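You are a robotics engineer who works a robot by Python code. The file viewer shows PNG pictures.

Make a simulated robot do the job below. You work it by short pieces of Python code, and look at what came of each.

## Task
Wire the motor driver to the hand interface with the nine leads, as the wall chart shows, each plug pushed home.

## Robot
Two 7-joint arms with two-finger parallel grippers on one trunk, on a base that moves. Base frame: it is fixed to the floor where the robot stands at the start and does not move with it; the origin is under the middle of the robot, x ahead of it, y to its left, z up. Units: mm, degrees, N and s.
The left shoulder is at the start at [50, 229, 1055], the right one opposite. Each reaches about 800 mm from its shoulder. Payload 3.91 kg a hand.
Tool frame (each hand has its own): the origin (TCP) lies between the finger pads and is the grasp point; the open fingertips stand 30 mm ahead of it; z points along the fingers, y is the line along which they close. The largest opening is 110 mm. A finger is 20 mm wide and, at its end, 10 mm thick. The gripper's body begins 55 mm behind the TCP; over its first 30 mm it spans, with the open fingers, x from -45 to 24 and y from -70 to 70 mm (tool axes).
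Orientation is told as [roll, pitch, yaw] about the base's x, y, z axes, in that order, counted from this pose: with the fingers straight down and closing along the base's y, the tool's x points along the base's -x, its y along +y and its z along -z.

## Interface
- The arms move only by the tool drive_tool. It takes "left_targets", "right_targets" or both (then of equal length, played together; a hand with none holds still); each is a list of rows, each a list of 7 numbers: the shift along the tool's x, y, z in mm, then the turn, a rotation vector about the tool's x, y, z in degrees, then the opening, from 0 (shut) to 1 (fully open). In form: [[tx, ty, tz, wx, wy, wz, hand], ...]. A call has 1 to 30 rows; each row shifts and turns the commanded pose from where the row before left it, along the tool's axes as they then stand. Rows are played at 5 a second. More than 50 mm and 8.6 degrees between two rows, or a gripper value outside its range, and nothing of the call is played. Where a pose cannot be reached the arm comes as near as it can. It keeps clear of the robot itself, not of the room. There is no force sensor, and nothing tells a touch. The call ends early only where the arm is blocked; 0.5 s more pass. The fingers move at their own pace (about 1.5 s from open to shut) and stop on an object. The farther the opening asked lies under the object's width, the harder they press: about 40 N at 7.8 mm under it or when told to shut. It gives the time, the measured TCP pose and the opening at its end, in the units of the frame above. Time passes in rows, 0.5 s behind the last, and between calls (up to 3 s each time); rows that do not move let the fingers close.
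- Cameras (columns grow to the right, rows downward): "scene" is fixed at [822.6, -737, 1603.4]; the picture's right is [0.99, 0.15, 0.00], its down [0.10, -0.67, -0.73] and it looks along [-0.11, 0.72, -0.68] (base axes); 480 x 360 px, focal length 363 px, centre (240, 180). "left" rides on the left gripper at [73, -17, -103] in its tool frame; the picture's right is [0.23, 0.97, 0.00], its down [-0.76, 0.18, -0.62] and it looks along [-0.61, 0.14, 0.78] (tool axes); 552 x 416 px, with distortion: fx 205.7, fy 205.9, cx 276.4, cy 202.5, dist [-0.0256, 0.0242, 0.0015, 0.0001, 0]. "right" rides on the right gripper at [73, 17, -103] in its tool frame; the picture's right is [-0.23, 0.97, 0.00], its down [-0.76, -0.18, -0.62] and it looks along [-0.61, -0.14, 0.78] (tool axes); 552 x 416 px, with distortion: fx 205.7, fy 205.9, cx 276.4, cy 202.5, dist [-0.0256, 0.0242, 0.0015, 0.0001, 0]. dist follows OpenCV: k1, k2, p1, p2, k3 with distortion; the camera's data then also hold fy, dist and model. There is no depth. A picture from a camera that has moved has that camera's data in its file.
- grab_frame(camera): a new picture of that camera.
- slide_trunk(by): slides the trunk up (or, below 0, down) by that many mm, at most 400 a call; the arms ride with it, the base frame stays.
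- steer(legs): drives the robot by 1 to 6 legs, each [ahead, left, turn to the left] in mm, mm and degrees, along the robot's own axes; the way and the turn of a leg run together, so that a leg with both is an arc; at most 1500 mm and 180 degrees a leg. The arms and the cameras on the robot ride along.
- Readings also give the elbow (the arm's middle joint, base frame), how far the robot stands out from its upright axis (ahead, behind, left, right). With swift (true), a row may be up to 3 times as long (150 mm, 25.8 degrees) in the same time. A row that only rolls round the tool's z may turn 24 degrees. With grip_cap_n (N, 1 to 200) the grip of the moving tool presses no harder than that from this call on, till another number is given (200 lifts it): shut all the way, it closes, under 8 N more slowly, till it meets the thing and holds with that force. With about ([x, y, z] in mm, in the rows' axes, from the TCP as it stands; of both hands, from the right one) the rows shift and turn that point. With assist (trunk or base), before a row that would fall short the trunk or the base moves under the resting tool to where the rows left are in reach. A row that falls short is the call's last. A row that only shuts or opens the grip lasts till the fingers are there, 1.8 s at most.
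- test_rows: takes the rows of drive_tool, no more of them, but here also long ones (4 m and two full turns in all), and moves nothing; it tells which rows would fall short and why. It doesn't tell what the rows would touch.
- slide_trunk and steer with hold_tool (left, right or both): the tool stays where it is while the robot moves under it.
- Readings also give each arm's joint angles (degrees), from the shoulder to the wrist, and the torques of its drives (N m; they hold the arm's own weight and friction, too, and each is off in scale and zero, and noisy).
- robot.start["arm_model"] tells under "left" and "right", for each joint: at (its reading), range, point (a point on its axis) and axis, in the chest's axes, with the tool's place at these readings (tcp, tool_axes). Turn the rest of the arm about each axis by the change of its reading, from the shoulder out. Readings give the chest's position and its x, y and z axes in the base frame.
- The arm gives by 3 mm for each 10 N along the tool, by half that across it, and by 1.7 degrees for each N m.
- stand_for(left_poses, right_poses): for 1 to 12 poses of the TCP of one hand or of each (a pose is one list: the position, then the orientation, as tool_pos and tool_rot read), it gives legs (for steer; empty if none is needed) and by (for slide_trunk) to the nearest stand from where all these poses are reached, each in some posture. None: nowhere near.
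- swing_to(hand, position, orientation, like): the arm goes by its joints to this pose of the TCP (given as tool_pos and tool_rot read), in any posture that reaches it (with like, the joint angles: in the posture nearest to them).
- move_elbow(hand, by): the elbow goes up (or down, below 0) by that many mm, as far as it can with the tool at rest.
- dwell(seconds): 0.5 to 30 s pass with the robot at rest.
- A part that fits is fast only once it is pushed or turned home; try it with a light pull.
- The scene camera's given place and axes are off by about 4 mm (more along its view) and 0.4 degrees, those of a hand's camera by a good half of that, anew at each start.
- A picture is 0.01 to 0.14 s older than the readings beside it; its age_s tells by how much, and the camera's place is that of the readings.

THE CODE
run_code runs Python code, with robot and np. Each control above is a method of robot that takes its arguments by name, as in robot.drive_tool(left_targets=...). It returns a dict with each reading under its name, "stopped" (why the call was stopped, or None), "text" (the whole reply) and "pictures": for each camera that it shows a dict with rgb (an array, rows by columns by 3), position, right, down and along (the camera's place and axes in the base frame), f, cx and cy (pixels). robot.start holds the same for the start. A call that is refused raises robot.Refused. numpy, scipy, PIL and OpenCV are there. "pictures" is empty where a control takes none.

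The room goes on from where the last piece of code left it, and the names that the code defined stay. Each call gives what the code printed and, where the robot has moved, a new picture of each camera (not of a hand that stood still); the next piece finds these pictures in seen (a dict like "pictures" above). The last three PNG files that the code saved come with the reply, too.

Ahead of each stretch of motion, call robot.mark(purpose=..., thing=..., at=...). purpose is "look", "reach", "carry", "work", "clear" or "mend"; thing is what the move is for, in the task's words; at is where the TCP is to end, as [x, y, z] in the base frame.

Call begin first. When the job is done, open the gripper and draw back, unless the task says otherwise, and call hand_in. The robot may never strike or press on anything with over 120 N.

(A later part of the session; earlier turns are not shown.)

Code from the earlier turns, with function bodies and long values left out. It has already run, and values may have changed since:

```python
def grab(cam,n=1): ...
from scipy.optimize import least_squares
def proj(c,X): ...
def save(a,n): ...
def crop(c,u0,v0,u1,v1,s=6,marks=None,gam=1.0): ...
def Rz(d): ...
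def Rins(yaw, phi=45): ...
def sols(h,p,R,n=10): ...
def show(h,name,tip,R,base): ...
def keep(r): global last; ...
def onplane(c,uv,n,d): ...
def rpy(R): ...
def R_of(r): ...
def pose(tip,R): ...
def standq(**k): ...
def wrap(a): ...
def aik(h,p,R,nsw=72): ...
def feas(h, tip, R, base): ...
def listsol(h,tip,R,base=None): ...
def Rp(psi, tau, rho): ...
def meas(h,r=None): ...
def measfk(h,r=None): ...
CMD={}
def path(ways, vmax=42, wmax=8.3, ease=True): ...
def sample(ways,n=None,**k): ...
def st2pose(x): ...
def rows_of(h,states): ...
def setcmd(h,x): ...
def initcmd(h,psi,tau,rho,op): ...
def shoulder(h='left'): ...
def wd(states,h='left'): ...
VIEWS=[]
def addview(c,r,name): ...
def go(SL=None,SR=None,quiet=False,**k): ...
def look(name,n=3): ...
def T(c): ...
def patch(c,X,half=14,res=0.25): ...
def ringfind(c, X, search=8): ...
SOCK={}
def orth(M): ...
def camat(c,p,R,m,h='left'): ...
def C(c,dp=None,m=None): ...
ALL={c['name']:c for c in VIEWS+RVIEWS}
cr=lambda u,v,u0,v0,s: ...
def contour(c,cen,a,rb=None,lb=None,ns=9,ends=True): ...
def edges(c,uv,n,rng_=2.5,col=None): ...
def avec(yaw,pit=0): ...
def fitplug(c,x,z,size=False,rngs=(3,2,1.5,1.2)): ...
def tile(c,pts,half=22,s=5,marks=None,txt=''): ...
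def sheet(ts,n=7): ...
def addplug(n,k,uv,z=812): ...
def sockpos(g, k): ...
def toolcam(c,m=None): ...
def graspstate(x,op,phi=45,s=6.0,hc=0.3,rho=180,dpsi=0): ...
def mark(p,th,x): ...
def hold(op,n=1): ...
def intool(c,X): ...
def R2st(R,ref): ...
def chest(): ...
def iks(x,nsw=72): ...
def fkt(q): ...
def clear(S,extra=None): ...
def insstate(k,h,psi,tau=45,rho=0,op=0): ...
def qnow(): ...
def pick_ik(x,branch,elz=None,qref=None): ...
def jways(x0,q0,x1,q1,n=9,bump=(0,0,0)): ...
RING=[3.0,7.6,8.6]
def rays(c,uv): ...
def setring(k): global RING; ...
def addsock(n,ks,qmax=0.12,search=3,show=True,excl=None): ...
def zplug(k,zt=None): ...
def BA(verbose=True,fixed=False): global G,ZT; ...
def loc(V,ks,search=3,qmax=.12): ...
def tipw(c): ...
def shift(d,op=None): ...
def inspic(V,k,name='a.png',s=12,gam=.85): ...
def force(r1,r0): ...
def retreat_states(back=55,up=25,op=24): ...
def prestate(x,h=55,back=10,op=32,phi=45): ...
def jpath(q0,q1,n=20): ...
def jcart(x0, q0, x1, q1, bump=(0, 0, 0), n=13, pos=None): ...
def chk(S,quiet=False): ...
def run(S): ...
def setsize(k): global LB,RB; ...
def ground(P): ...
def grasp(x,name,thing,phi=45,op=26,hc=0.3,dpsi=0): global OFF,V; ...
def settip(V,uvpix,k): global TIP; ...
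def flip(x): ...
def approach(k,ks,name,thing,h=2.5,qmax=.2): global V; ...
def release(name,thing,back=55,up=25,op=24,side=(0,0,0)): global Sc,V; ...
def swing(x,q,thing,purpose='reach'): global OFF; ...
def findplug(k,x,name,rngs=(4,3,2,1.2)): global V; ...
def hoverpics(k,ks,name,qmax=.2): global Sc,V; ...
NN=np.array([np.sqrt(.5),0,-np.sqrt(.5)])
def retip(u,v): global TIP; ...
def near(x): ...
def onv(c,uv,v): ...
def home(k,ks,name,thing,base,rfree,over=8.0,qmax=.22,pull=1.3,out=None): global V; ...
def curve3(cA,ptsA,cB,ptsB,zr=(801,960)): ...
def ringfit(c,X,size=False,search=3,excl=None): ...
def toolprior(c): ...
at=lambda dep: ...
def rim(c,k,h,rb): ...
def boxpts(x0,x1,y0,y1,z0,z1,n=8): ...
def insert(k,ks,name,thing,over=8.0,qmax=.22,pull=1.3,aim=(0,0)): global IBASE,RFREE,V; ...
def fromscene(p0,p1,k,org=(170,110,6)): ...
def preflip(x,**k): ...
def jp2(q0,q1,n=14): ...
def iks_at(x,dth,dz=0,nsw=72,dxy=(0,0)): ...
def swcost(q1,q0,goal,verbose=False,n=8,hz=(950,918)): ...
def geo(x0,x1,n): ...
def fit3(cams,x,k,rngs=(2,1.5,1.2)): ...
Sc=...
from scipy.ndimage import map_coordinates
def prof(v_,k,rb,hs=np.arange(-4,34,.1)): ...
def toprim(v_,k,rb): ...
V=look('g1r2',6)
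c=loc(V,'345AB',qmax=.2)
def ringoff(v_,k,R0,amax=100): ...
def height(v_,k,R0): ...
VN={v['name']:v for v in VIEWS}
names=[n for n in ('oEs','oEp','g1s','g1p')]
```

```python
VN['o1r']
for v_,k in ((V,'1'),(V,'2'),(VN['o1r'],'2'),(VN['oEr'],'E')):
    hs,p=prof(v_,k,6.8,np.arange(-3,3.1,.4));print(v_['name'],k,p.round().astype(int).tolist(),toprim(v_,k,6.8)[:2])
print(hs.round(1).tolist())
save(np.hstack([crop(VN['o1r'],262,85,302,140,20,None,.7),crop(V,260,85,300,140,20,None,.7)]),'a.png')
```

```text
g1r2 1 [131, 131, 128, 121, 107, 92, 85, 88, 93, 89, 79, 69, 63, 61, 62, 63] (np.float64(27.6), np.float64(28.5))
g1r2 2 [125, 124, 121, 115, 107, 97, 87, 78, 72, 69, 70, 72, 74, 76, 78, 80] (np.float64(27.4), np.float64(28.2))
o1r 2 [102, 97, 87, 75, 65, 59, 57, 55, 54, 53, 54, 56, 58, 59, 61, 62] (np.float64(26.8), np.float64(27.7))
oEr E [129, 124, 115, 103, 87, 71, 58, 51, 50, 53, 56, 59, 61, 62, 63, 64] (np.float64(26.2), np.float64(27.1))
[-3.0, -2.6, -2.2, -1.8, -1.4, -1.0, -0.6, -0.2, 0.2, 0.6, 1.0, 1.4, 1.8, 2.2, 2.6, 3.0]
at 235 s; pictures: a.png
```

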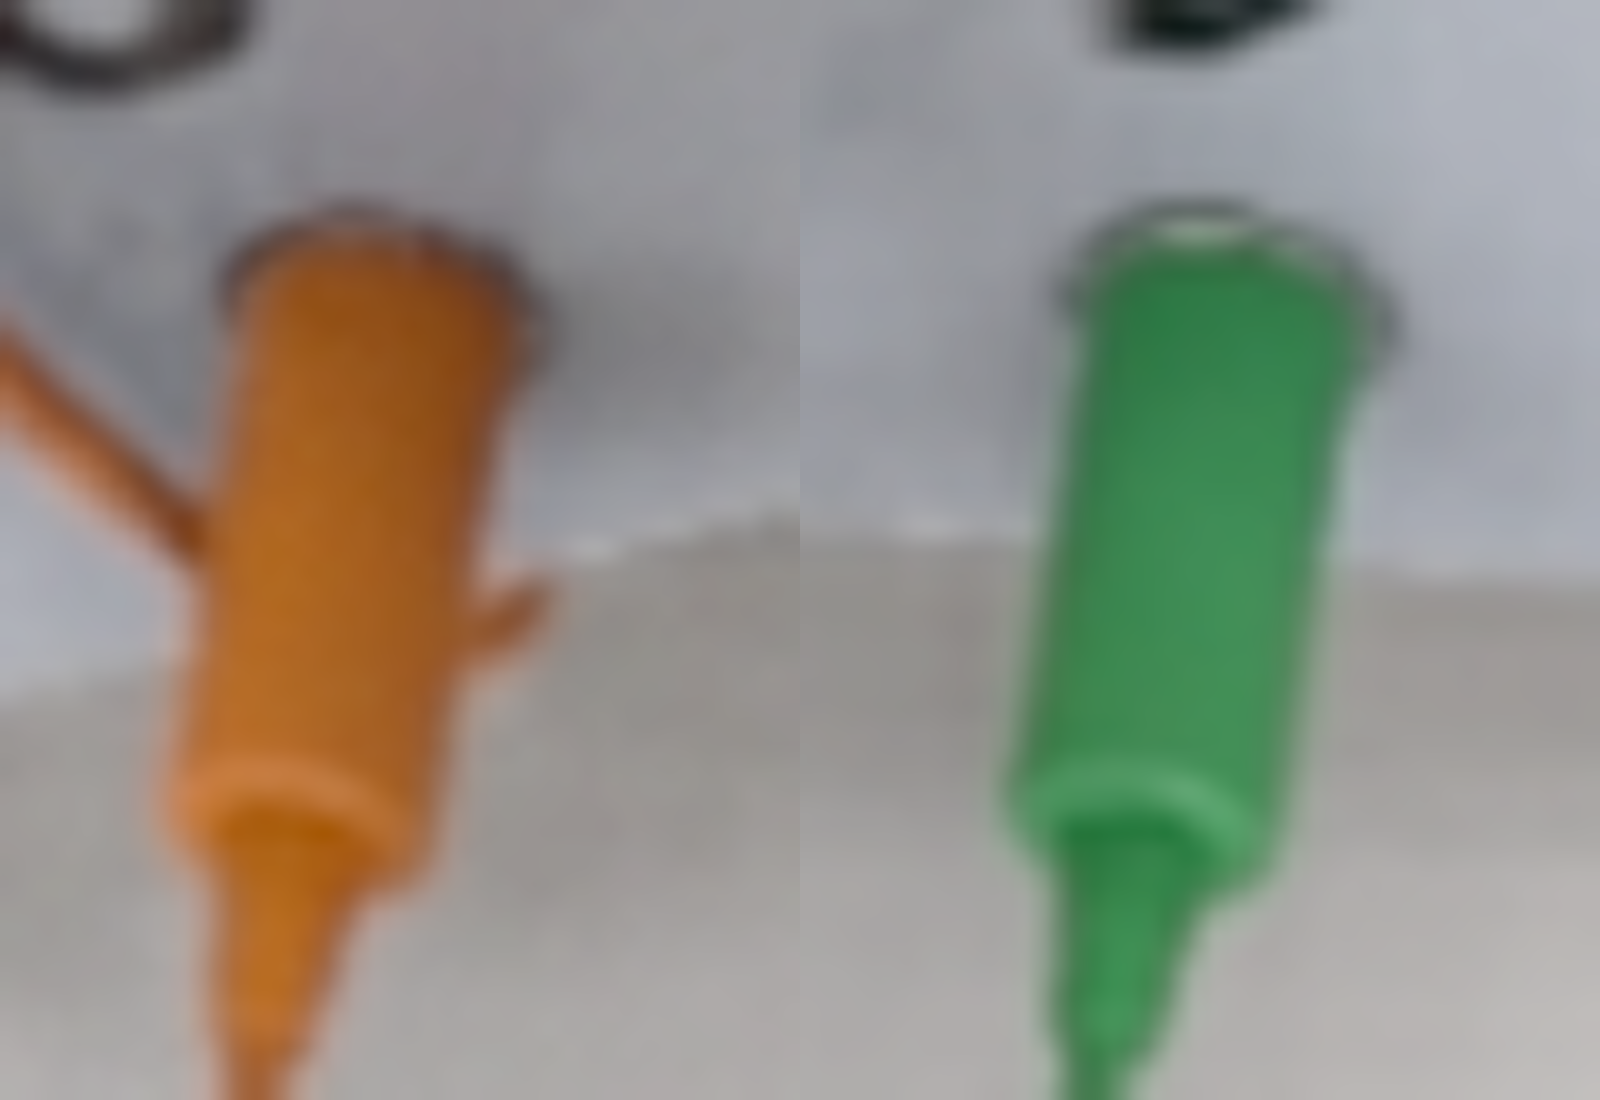

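```python
xg=fromscene((257,381),(310,378),'g');setsize('g');xg=fitplug(C(Sc),xg,zplug('g'),False,(2,1.5,1.2))[0];print(xg)
OFF=np.array([0,.2,.5]);p_=preflip(xg,op=34);print(p_);x0=CMD['left']['x']
S=sample([x0,[700,-95,935,-15,2,0,33],p_]);print(clear(S),wd(S))
if chk(np.vstack([S,p_+[-9,2,-55,0,0,0,0]])):
    mark('reach','second plug of the green lead',p_);go(S);xg=findplug('g',xg,'g2pre',(5,4,3,2,1.2))
```

```text
[ 615.24 -117.29  179.13]
[ 624.17 -117.63  862.78   -0.87  -45.      0.     34.  ]
[93, 96, 128, 131, 132, 133, 128, 118, 105, 90, 73, 54] [363 359 360 364 372 383 395 409 424 441 459 479]
13 rows; every row is in reach
t 237.8 cmd tip [ 624.17 -117.63  862.78   -0.87  -45.      0.     34.  ] err [ 0.31  0.38 -0.09] [-0.25 -0.65  0.45] rot [ 0.14  0.2  -0.08] gap 33.2 
 q [48.1, 82.7, -70.4, 84.5, 110.7, -106.2, 31.8] chestz 1167.6 ["left joints allow a turn about the tool's z of: [200.0, -140.0]"]
[ 615.7  -116.94  176.2 ] 0.08634967690996795 sized [ 615.71 -116.92  176.17    6.74   27.33] 0.01919358434808073 off [-0.    0.04 -0.61]
at 238 s; pictures: scene, left, a.png
```

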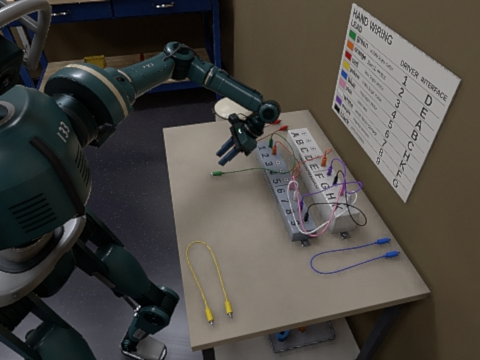

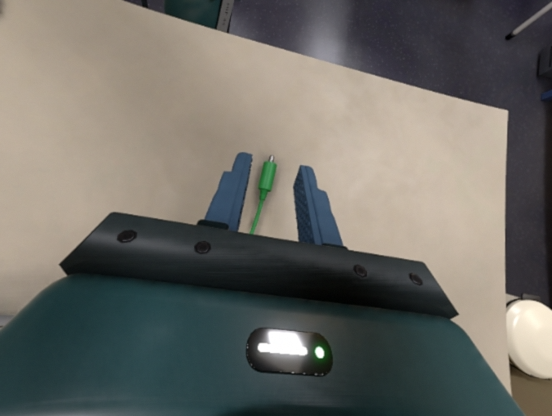

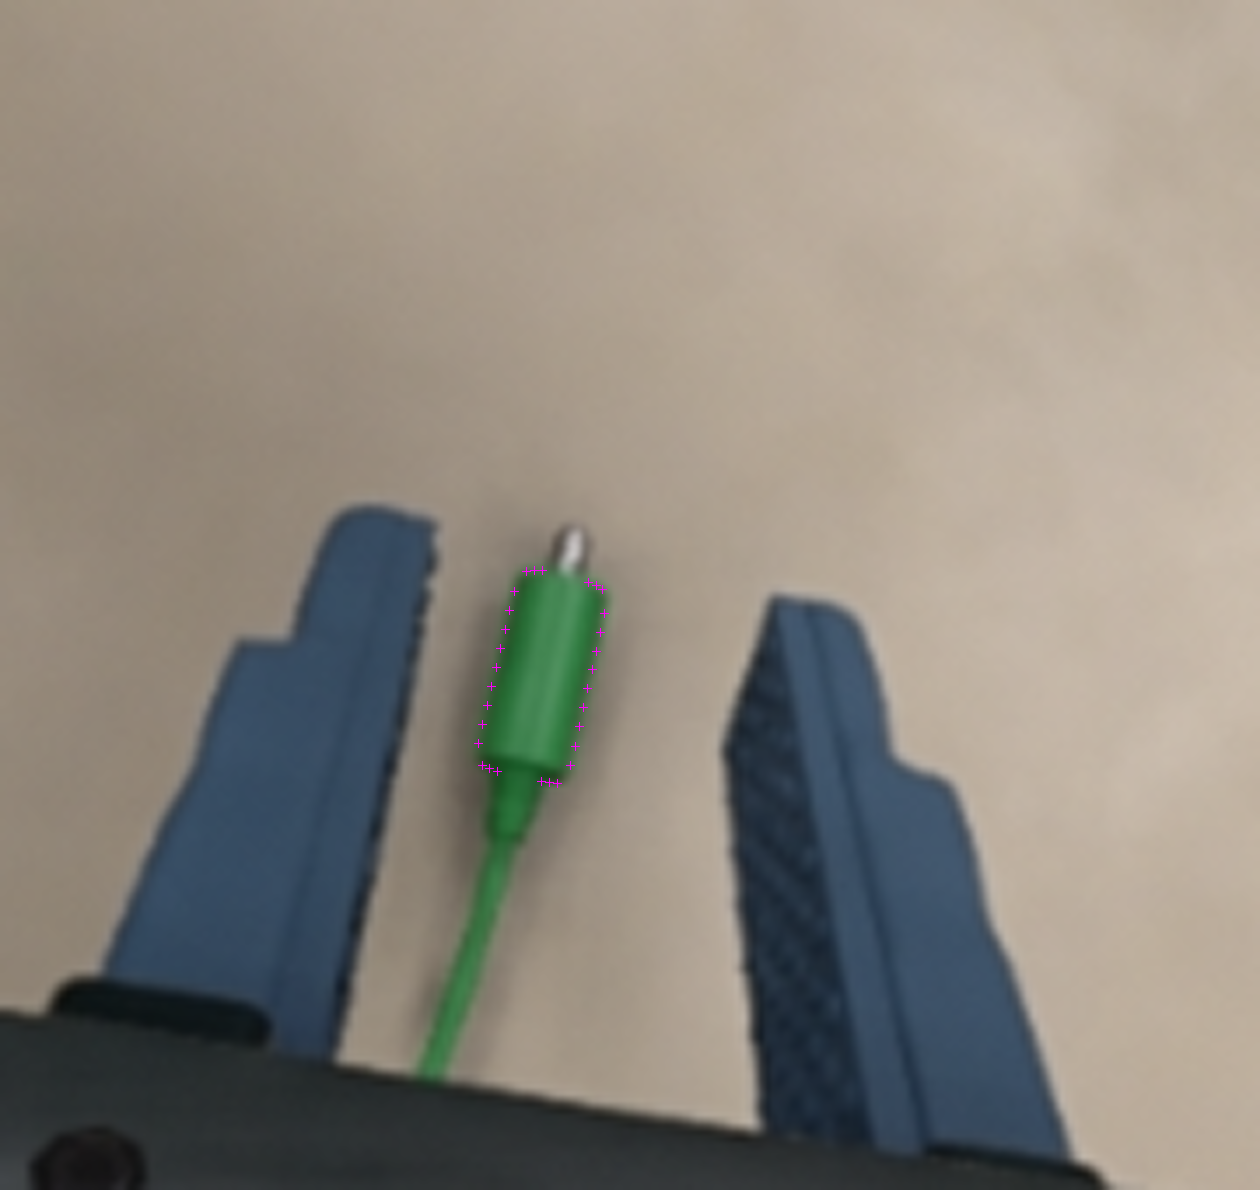

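```python
LP=10.;TIP=np.array([15.3,-.2,45.8])
grasp(xg,'g2g','second plug of the green lead',op=28,hc=0.0)
```

```text
5 rows; every row is in reach
t 239.5 cmd tip [ 614.64 -116.89  808.58   -3.83  -45.      0.      0.  ] err [-0.31 -0.27  1.5 ] [-0.93  0.16  1.29] rot [ 0.09  0.29 -0.14] gap 12.2 
 q [43.5, 78.6, -72.8, 81.7, 107.3, -100.5, 27.8] chestz 1167.6 ["left joints allow a turn about the tool's z of: [200.0, -140.0]"]
off [-0.4  -0.11  0.24]
at 240 s; pictures: scene, left, a.png
```

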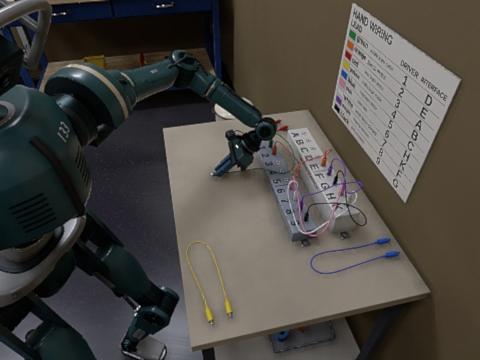

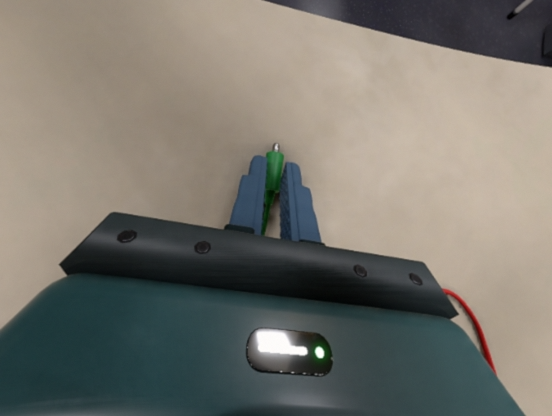

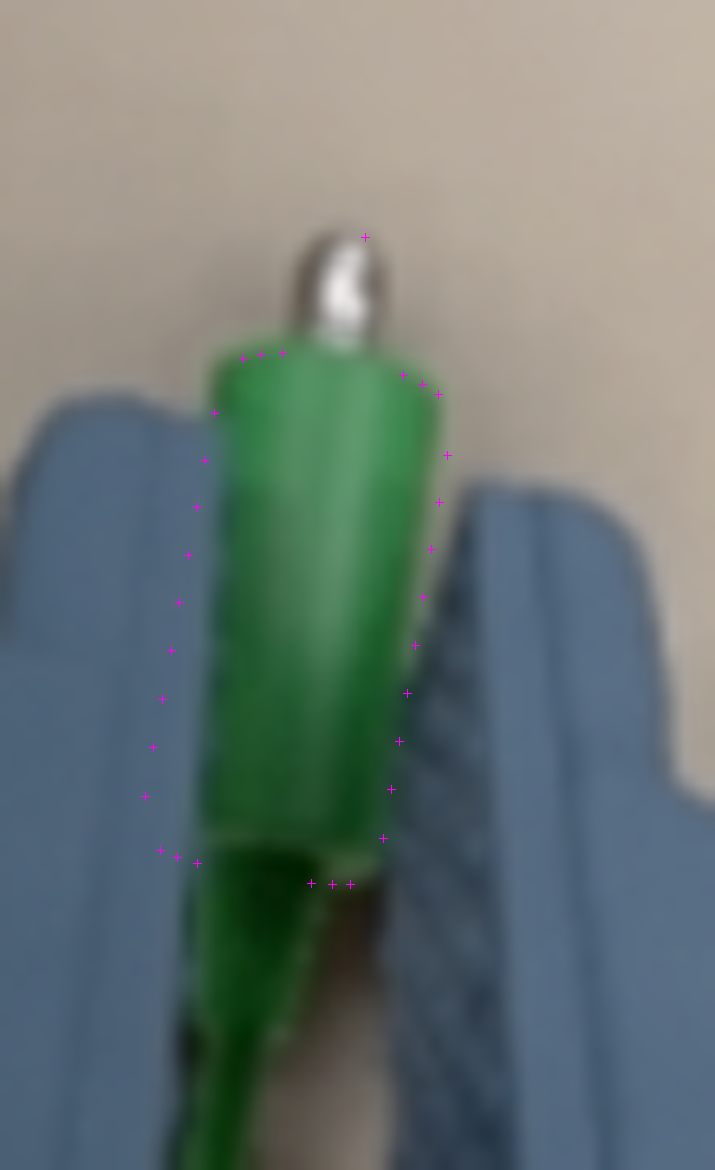

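```python
settip(V,cr(346,227,250,125,13),'g');print(NN@TIP)
x0=CMD['left']['x'];OFF=np.array([-.4,0,.5]);e=insstate('D',6,-65);print(e)
S=sample([x0,x0+[6,-3,55,-4,6,0,0],[715,-160,970,-28,2,0,0],[845,-195,1005,-54,35,0,0],e+[-8,0,52,0,0,0,0],e+[0,0,10,0,0,0,0]]);S=np.vstack([S,e]);print(clear(S,TIP),wd(S))
if chk(S):
    mark('carry','second plug of the green lead to socket D',e);run(S);hoverpics('D','ABCD','gDh')
```

```text
TIP [15.1  -1.27 47.15]
-22.66279673253722
[ 925.12 -185.45  904.05  -65.     45.      0.      0.  ]
[39, 75, 98, 115, 128, 140, 149, 157, 148, 132, 138, 141, 132, 84, 55, 15, 5] [462 435 415 401 390 383 379 379 384 394 411 437 472 515 548 560 562]
17 rows; every row is in reach
t 243.3 cmd tip [ 925.12 -185.45  904.05  -65.     45.      0.      0.  ] err [-0.29 -0.21 -0.56] [ 1.55 -1.47 -0.02] rot [-0.12  0.26 -0.18] gap 12.2 
 q [58.2, 75.0, -67.0, 54.2, 131.5, -57.7, -71.6] chestz 1162.2 ["left joints allow a turn about the tool's z of: [100.0, -250.0]"]
gDh B(-1.2,1.4 q0.15) C(-1.3,2.0 q0.10) D(-1.4,2.6 q0.12)
  dp [ 0.28 -0.79  0.97 -0.02 -0.    0.02] res px 0.06
tip-socket [ 0.28 -1.71  5.98] off [ 0.1  -1.57  0.46]
at 243 s; pictures: scene, left, a.png, b.png
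```

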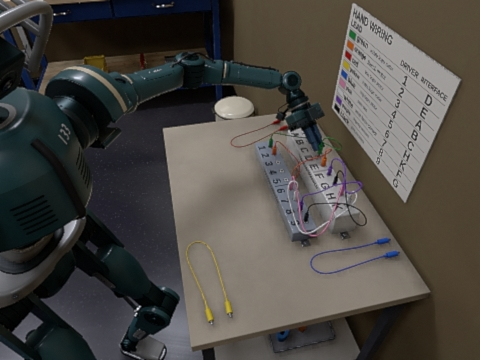

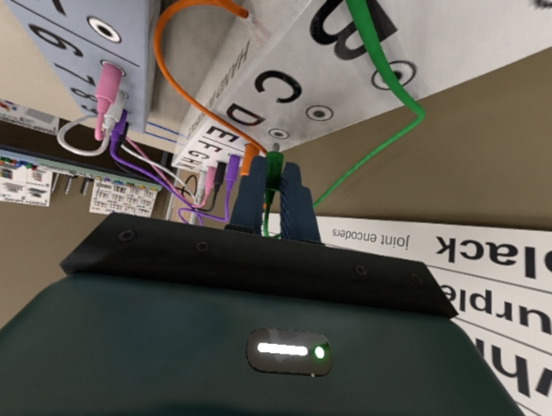

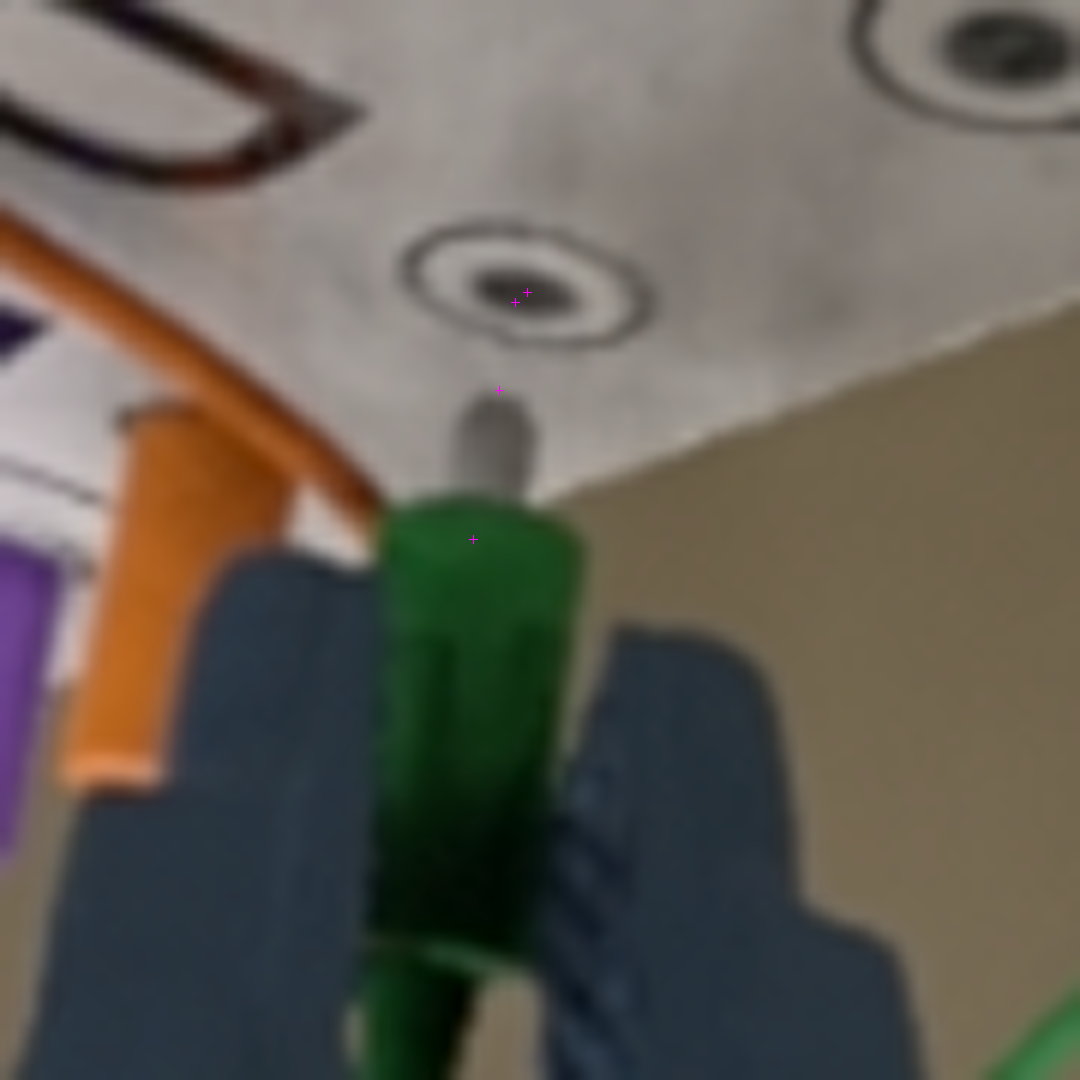

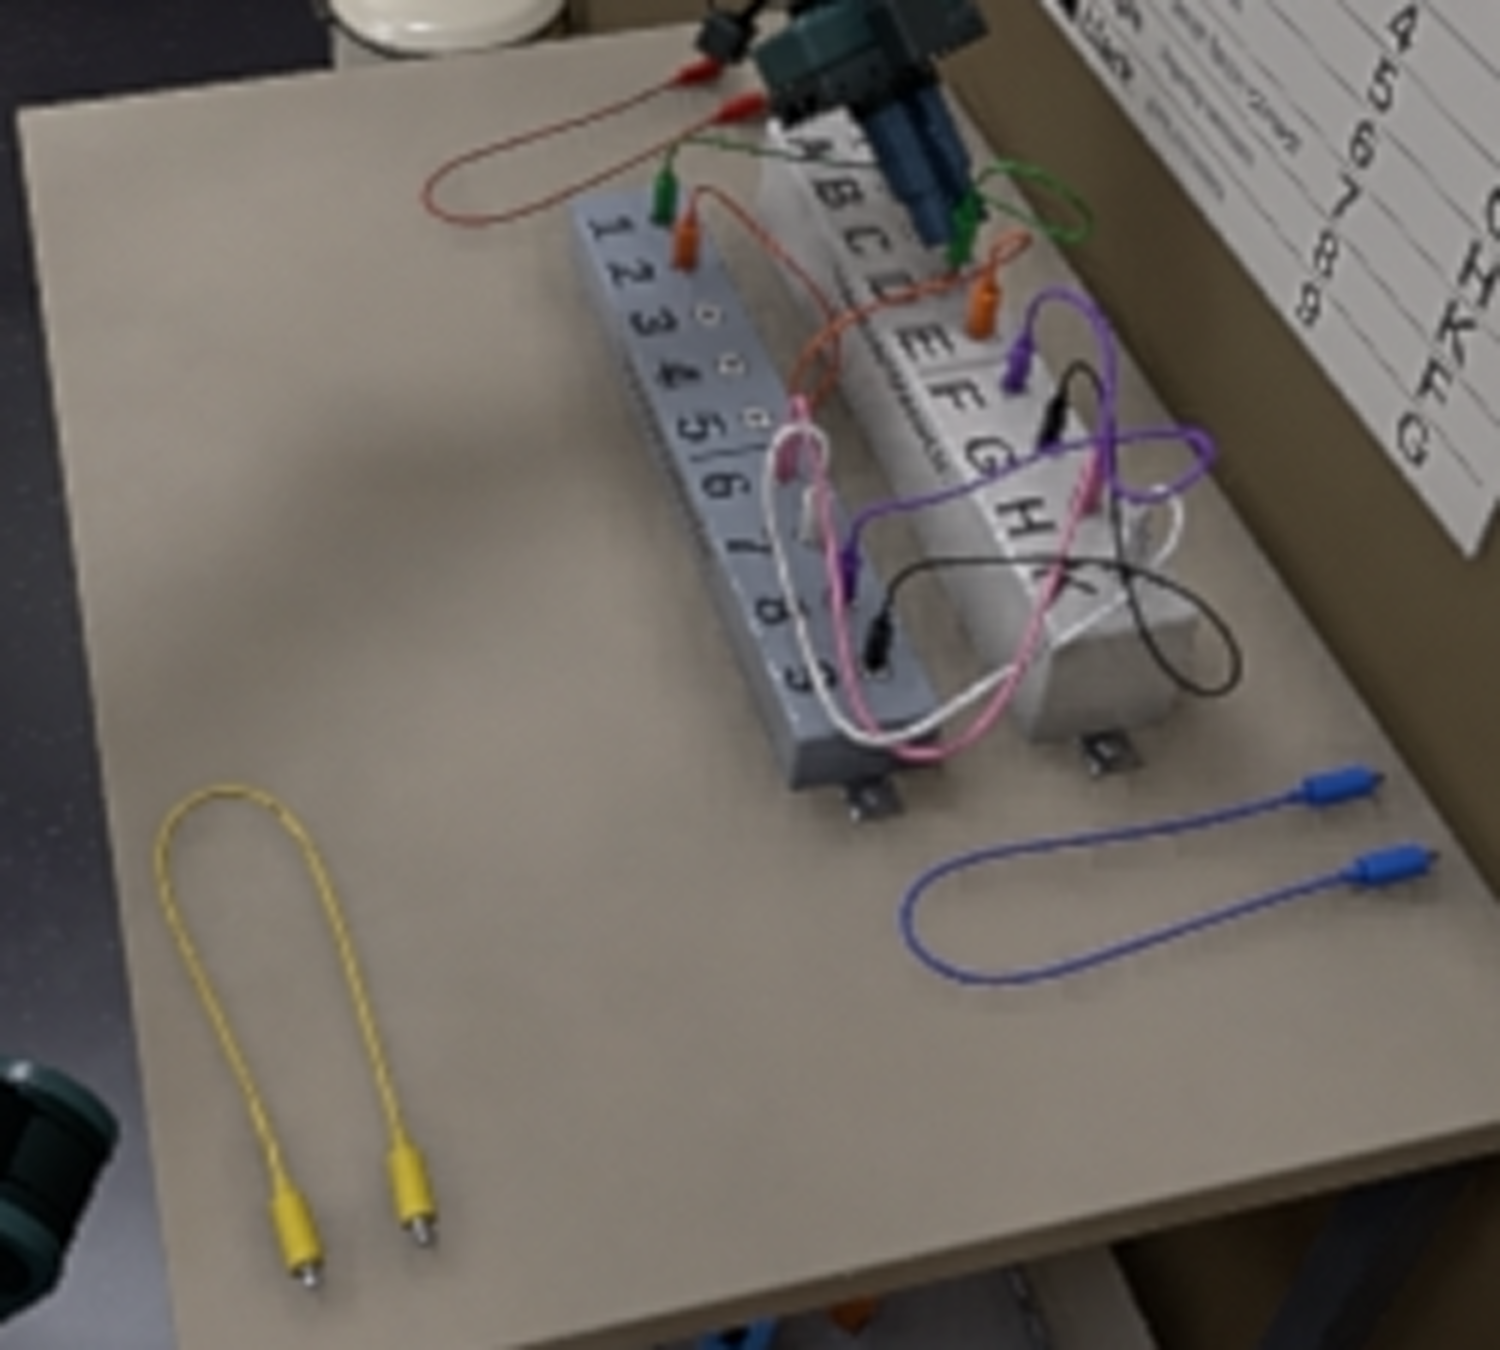

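```python
retip(499,392);print(tipw(C(V))-SOCK['D'])
insert('D','ABC','gD','green plug in socket D',over=9,aim=(0,-.4))
```

```text
TIP [14.98 -1.26 47.03] perp -22.662796732537245 along 43.854112279466705
[ 0.28 -1.71  6.15]
t 244.6 cmd tip [ 924.84 -184.14  890.9   -65.     45.      0.      0.  ] err [-0.7   0.27  3.39] [-1.04 -0.66  4.2 ] rot [-0.36 -0.17 -0.2 ] gap 12.5 
 q [56.3, 74.6, -66.5, 53.5, 133.1, -56.9, -73.6] chestz 1162.9 ["left joints allow a turn about the tool's z of: [100.0, -250.0]"]
gDi B(-0.2,1.4 q0.14) C(-0.2,1.9 q0.13)
  dp [-0.59 -0.92  0.64 -0.01  0.    0.01] res px 0.06
IN [-0.72 -0.24 -3.28] [ 1.23  0.3  -4.94]
t 245.6 cmd tip [ 924.84 -184.14  878.9   -65.     45.      0.      0.  ] err [-0.75  0.4   9.09] [-1.63 -1.39  8.61] rot [-1.03 -0.63 -0.06] gap 12.5 
 q [54.8, 74.1, -66.0, 52.6, 134.6, -56.3, -75.3] chestz 1162.2 ["left joints allow a turn about the tool's z of: [100.0, -250.0]"]
gDs B(0.1,1.4 q0.15) C(0.3,1.3 q0.19)
  dp [-0.23 -1.32  0.03  0.02  0.   -0.01] res px 0.12
PRESS [-0.78 -0.57 -9.5 ] [  1.93   0.64 -12.15]
at 246 s; pictures: scene, left, a.png
```

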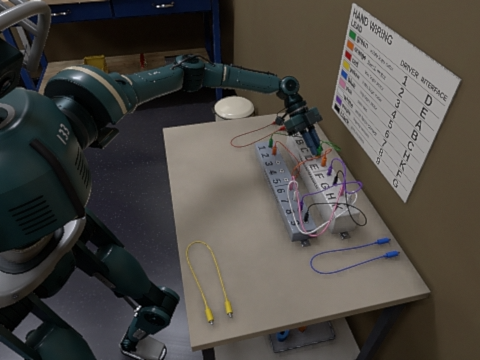

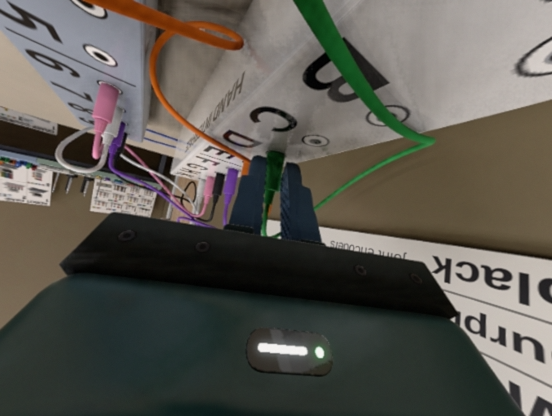

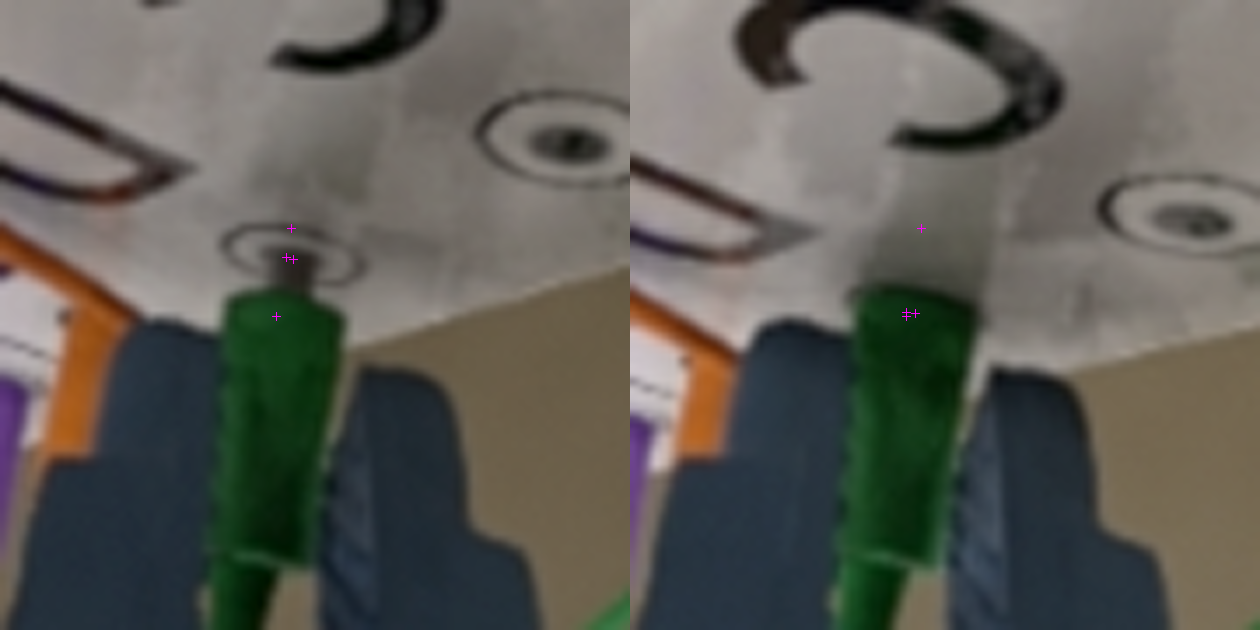

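```python
mark('work','green plug in socket D',shift([0,0,-3]))
go(np.array([shift([0,0,-3])]));V=look('gDs2',3);c=loc(V,'BC',qmax=.24);e=tipw(c)-SOCK['D'];print('PRESS',e,force(last,RFREE));V1=V
at=lambda dep:IBASE-np.array([0,0,dep,0,0,0,0])
if e[2]<-9.45:
    go(np.array([at(LP+2),at(LP-1.8)]));V=look('gDp',3);c=loc(V,'BC',qmax=.24);e=tipw(c)-SOCK['D'];print('PULL',e,force(last,RFREE))
save(np.hstack([crop(v_,262,138,292,168,20,None,.55) for v_ in (V1,V)]),'a.png')
```

```text
t 246.0 cmd tip [ 924.84 -184.14  875.9   -65.     45.      0.      0.  ] err [-0.94  0.47 11.99] [-1.66 -1.87 11.29] rot [-1.09 -0.74 -0.09] gap 12.5 
 q [54.5, 74.0, -65.8, 52.5, 134.9, -56.1, -75.8] chestz 1162.3 ["left joints allow a turn about the tool's z of: [100.0, -250.0]"]
gDs2 B(-0.3,1.4 q0.16) C(-0.3,1.7 q0.20)
  dp [-0.31 -1.07  0.38 -0.    0.    0.  ] res px 0.01
PRESS [-0.91 -0.59 -9.65] [  3.41   0.19 -17.29]
t 246.7 cmd tip [ 924.84 -184.14  889.7   -65.     45.      0.      0.  ] err [-0.4  -0.07 -1.21] [-0.22 -0.38 -1.55] rot [-0.12  0.02 -0.27] gap 12.5 
 q [55.4, 74.4, -66.0, 53.3, 132.8, -56.7, -73.8] chestz 1162.1 ["left joints allow a turn about the tool's z of: [100.0, -250.0]"]
gDp B(-1.1,1.7 q0.15) C(-1.2,2.3 q0.19)
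  dp [ 0.06 -1.05  0.78 -0.01 -0.    0.  ] res px 0.04
PULL [-1.1  -0.39 -9.6 ] [-1.37  2.9   3.88]
at 247 s; pictures: scene, a.png
```

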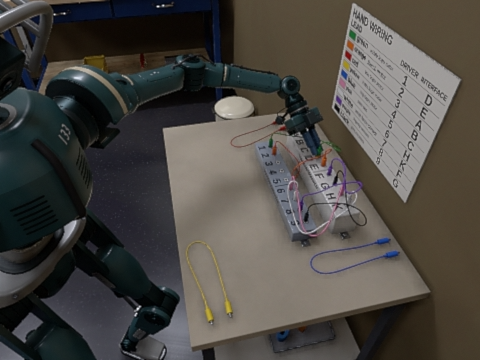

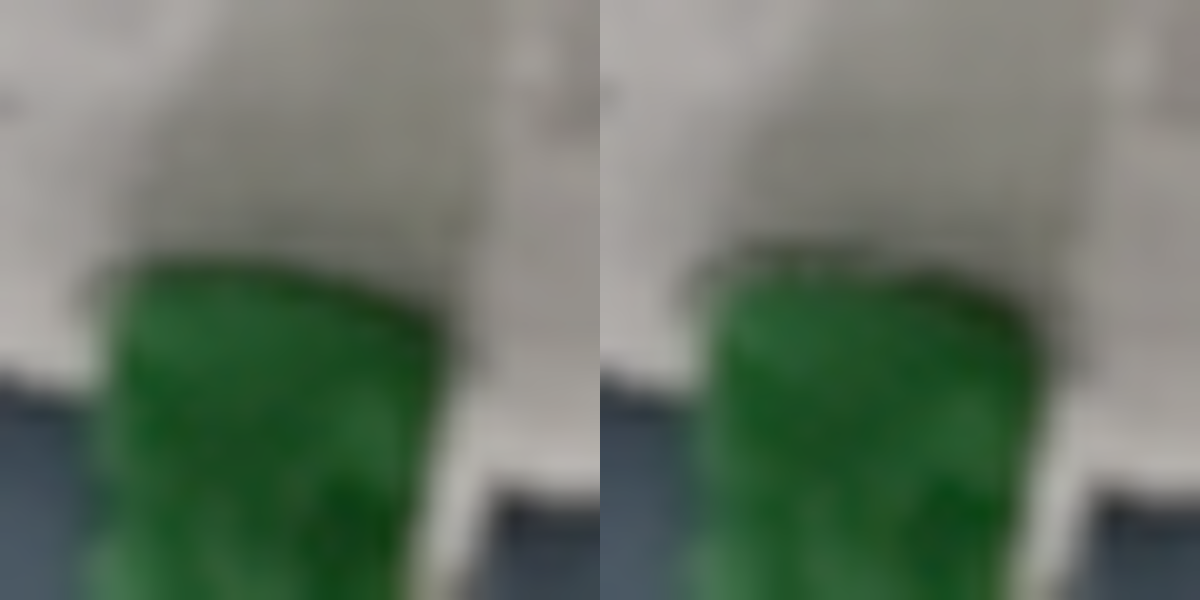

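```python
release('gDr','green plug in socket D',back=55,up=35,op=24)
c=loc(V,'ABC',qmax=.22)
m=np.vstack([rim(c,k,h,6.8) for k in 'DE' for h in (0,27)])
save(crop(V,225,80,325,170,11,m,.6),'c.png');print([(k,toprim(V,k,6.8 if k in 'DE' else 5.7)) for k in 'DEF'])
```

```text
t 248.4 cmd tip [ 908.4  -148.9   963.59  -65.     45.      0.     32.  ] err [-0.64 -0.16  0.1 ] [-0.14 -0.52 -0.7 ] rot [ 0.12 -0.02 -0.03] gap 32.1 
 q [59.3, 83.0, -62.4, 59.7, 129.4, -63.9, -68.0] chestz 1162.4 ["left joints allow a turn about the tool's z of: [100.0, -240.0]"]
gDr B(0.5,0.7 q0.09) C(0.5,0.8 q0.06)
  dp [-0.68 -0.5   0.24 -0.01  0.01 -0.  ] res px 0.05
[('D', (np.float64(27.1), np.float64(28.0), np.float64(10.0))), ('E', (np.float64(26.4), np.float64(27.4), np.float64(19.0))), ('F', (np.float64(26.6), np.float64(27.5), np.float64(12.0)))]
at 248 s; pictures: scene, left, b.png, a.png, c.png
```

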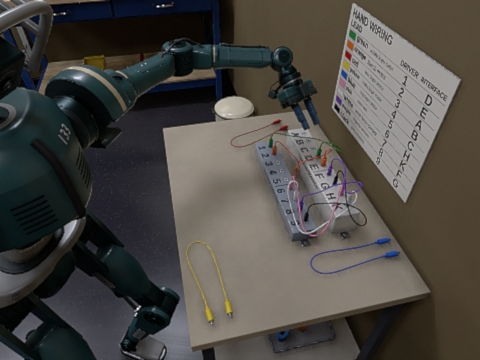

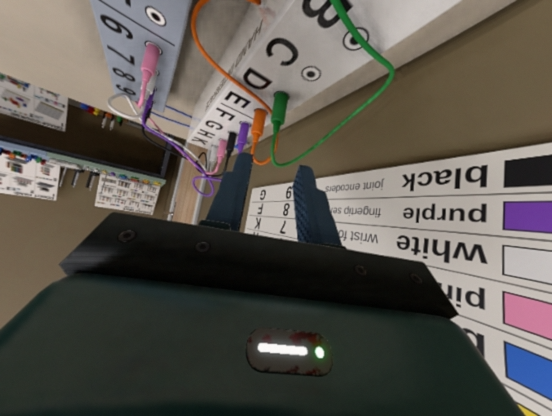

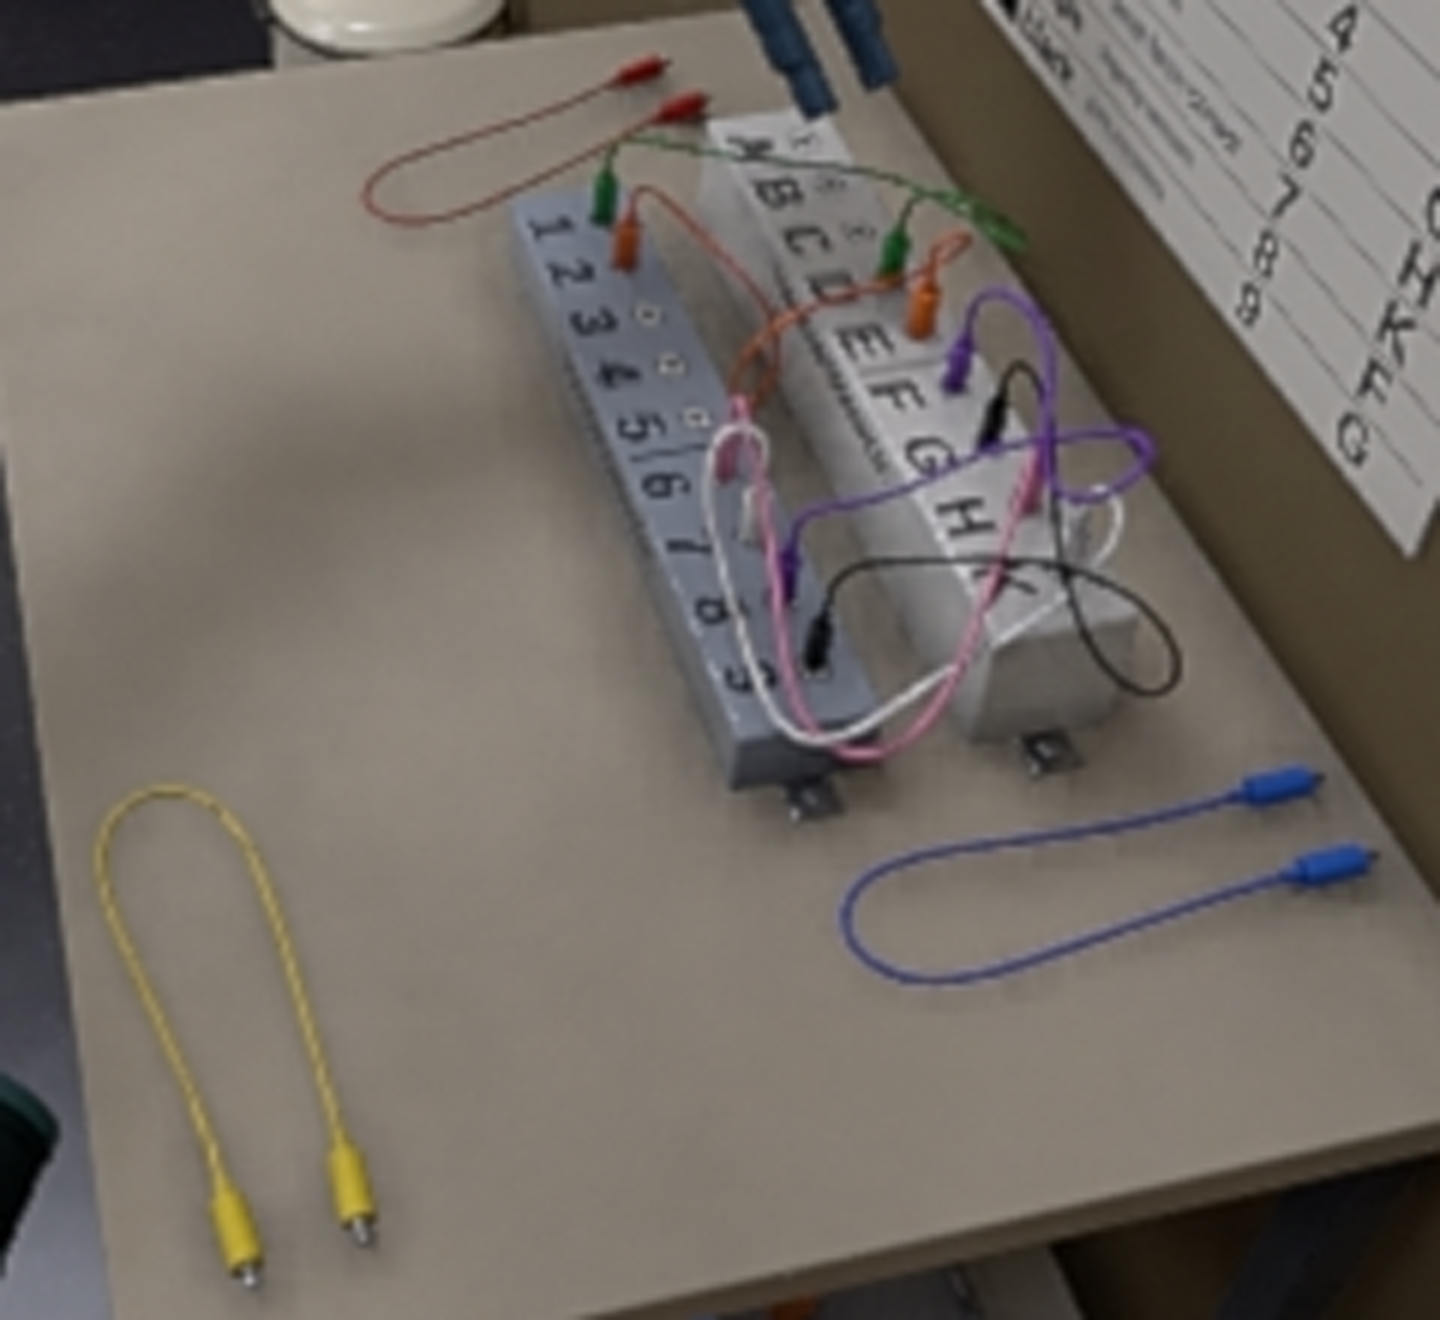

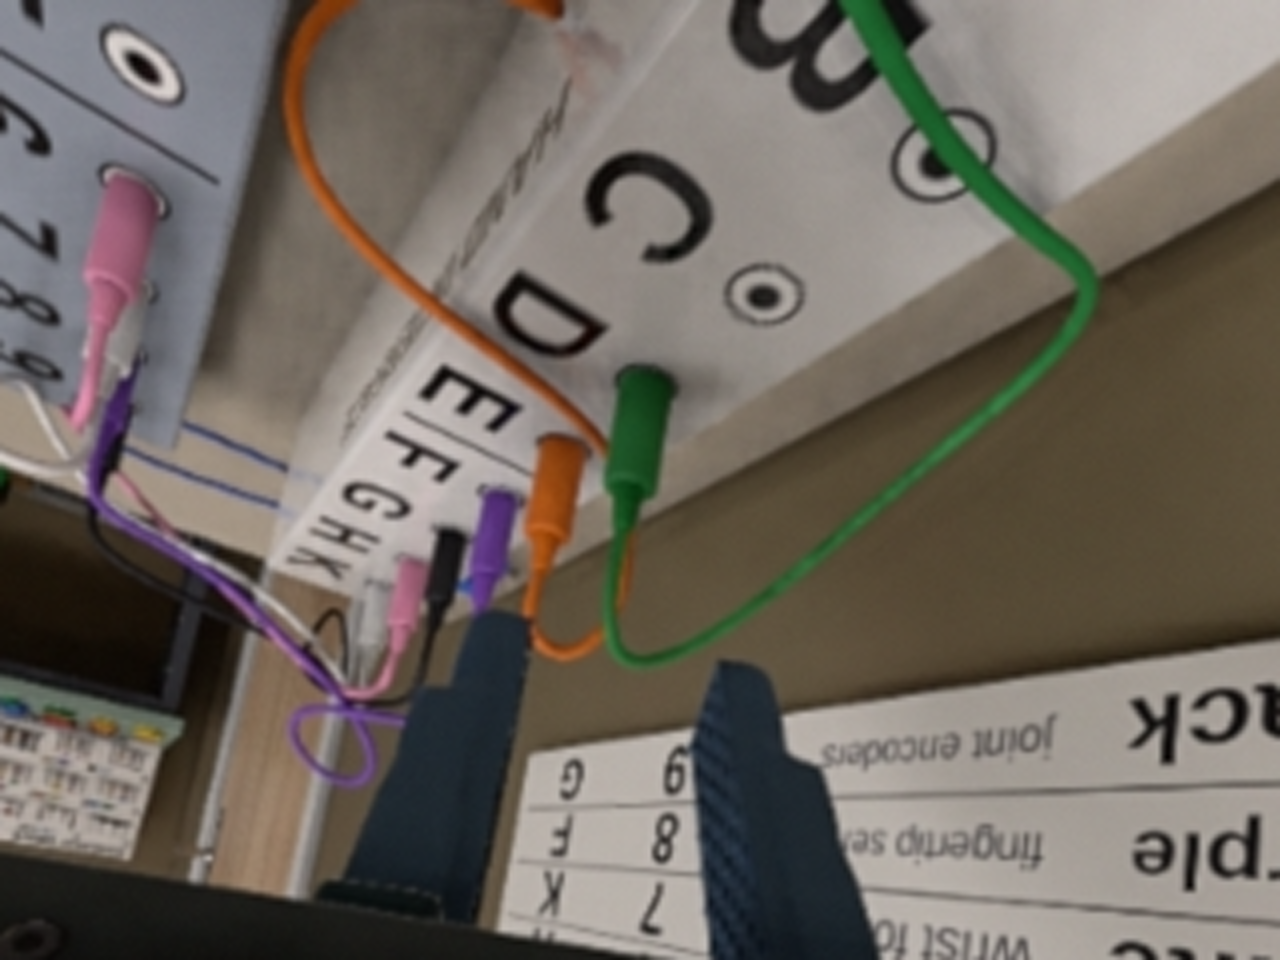

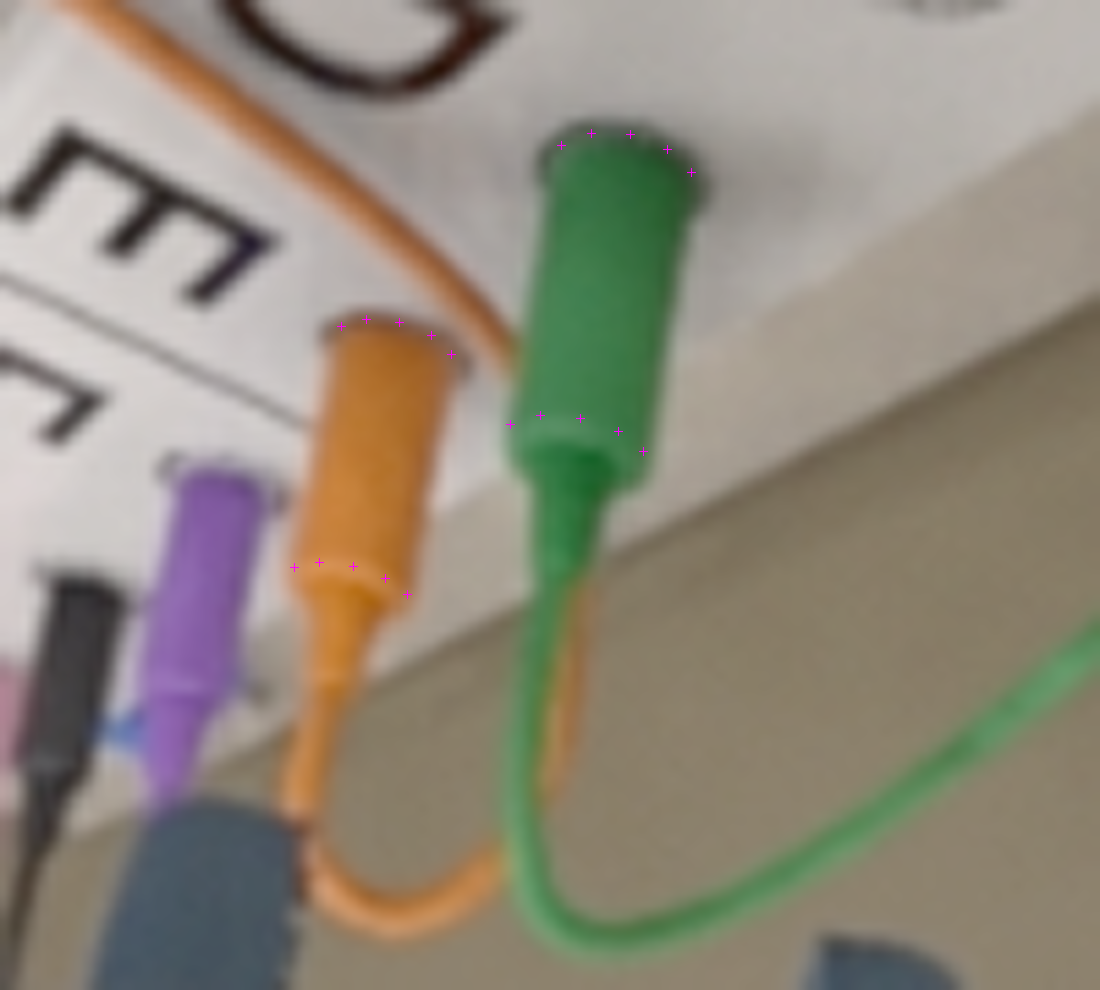

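```python
Sc=grab('scene',3);cs=C(Sc);v_=VN['u8r'];c=C(v_)
hp=[cr(*p,120,0,4) for p in [(390,700),(340,706),(295,695),(278,655),(295,615),(330,601),(355,625)]]
sp=[cr(*p,170,110,6) for p in [(1060,560),(1080,620),(1110,665),(1140,690),(1170,685),(1178,655),(1160,615),(1120,580),(1070,565)]]
o_=curve3(c,hp,cs,sp,(820,1000))
c=C(V);hp=[cr(*p,120,0,4) for p in [(345,705),(305,712),(293,735),(310,765),(345,783),(370,765)]]
sp=[cr(*p,170,110,6) for p in [(1045,420),(1050,470),(1075,497),(1115,492),(1145,468),(1152,445),(1120,433),(1060,438)]]
o_=curve3(c,hp,cs,sp,(860,1050))
hp=[cr(*p,120,0,4) for p in [(855,5),(900,90),(945,155),(1000,205),(1060,248)]]
sp=[cr(*p,170,110,6) for p in [(640,138),(700,148),(760,157),(830,167),(880,178),(930,196),(980,225)]]
print('green');o_=curve3(c,hp,cs,sp,(860,1050))
xb=np.array([1002,-529,0.])
for dth in (-8,-12,-15,-20):
    o=iks_at(graspstate(xb,28),dth,nsw=36)
    if o is None:print(dth,None);continue
    o=o[(o[:,5]<0)&(o[:,1]<90)];print(dth,o[o[:,-1].argmax()].round() if len(o) else None)
```

```text
[217. 175.] [[902, -424, 911], [924, -430, 906]]
[205. 176.] [[895, -438, 917], [928, -448, 911]]
[193. 173.] [[893, -453, 917], [931, -467, 909]]
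[189. 163.] [[902, -464, 902], [932, -477, 895]]
[193. 153.] [[915, -467, 883], [930, -473, 879]]
[202. 150.] [[920, -458, 874], [940, -465, 868]]
[208. 156.] [[912, -444, 884], [949, -456, 873]]
[206. 176.] [[912, -370, 939], [920, -406, 932]]
[196. 178.] [[903, -402, 941]]
[193. 183.] [[899, -394, 953], [903, -420, 949]]
[197. 191.] [[909, -398, 963], [915, -429, 960]]
[206. 195.] [[927, -405, 967], [931, -420, 965]]
[212. 191.] [[934, -396, 957], [938, -411, 955]]
green
[333.   1.] [[889, -89, 891]]
[345.  22.] [[903, -93, 889]]
[356.  38.] [[917, -96, 886]]
[370.  51.] [[934, -98, 881]]
[385.  62.] [[956, -101, 873]]
-8 [  58.   10.   -3.   25.  -23.  -48. -134.  320.  283. -144.   23.]
-12 [  51.   15.   -2.   38.  -18.  -53. -136.  294.  309. -175.   36.]
-15 [  48.   26.  -20.   44.   -2.  -57. -128.  271.  358. -176.   42.]
-20 [  45.   41.  -37.   53.   13.  -59. -116.  234.  422. -160.   51.]
at 248 s; pictures: none, as the robot has not moved
```

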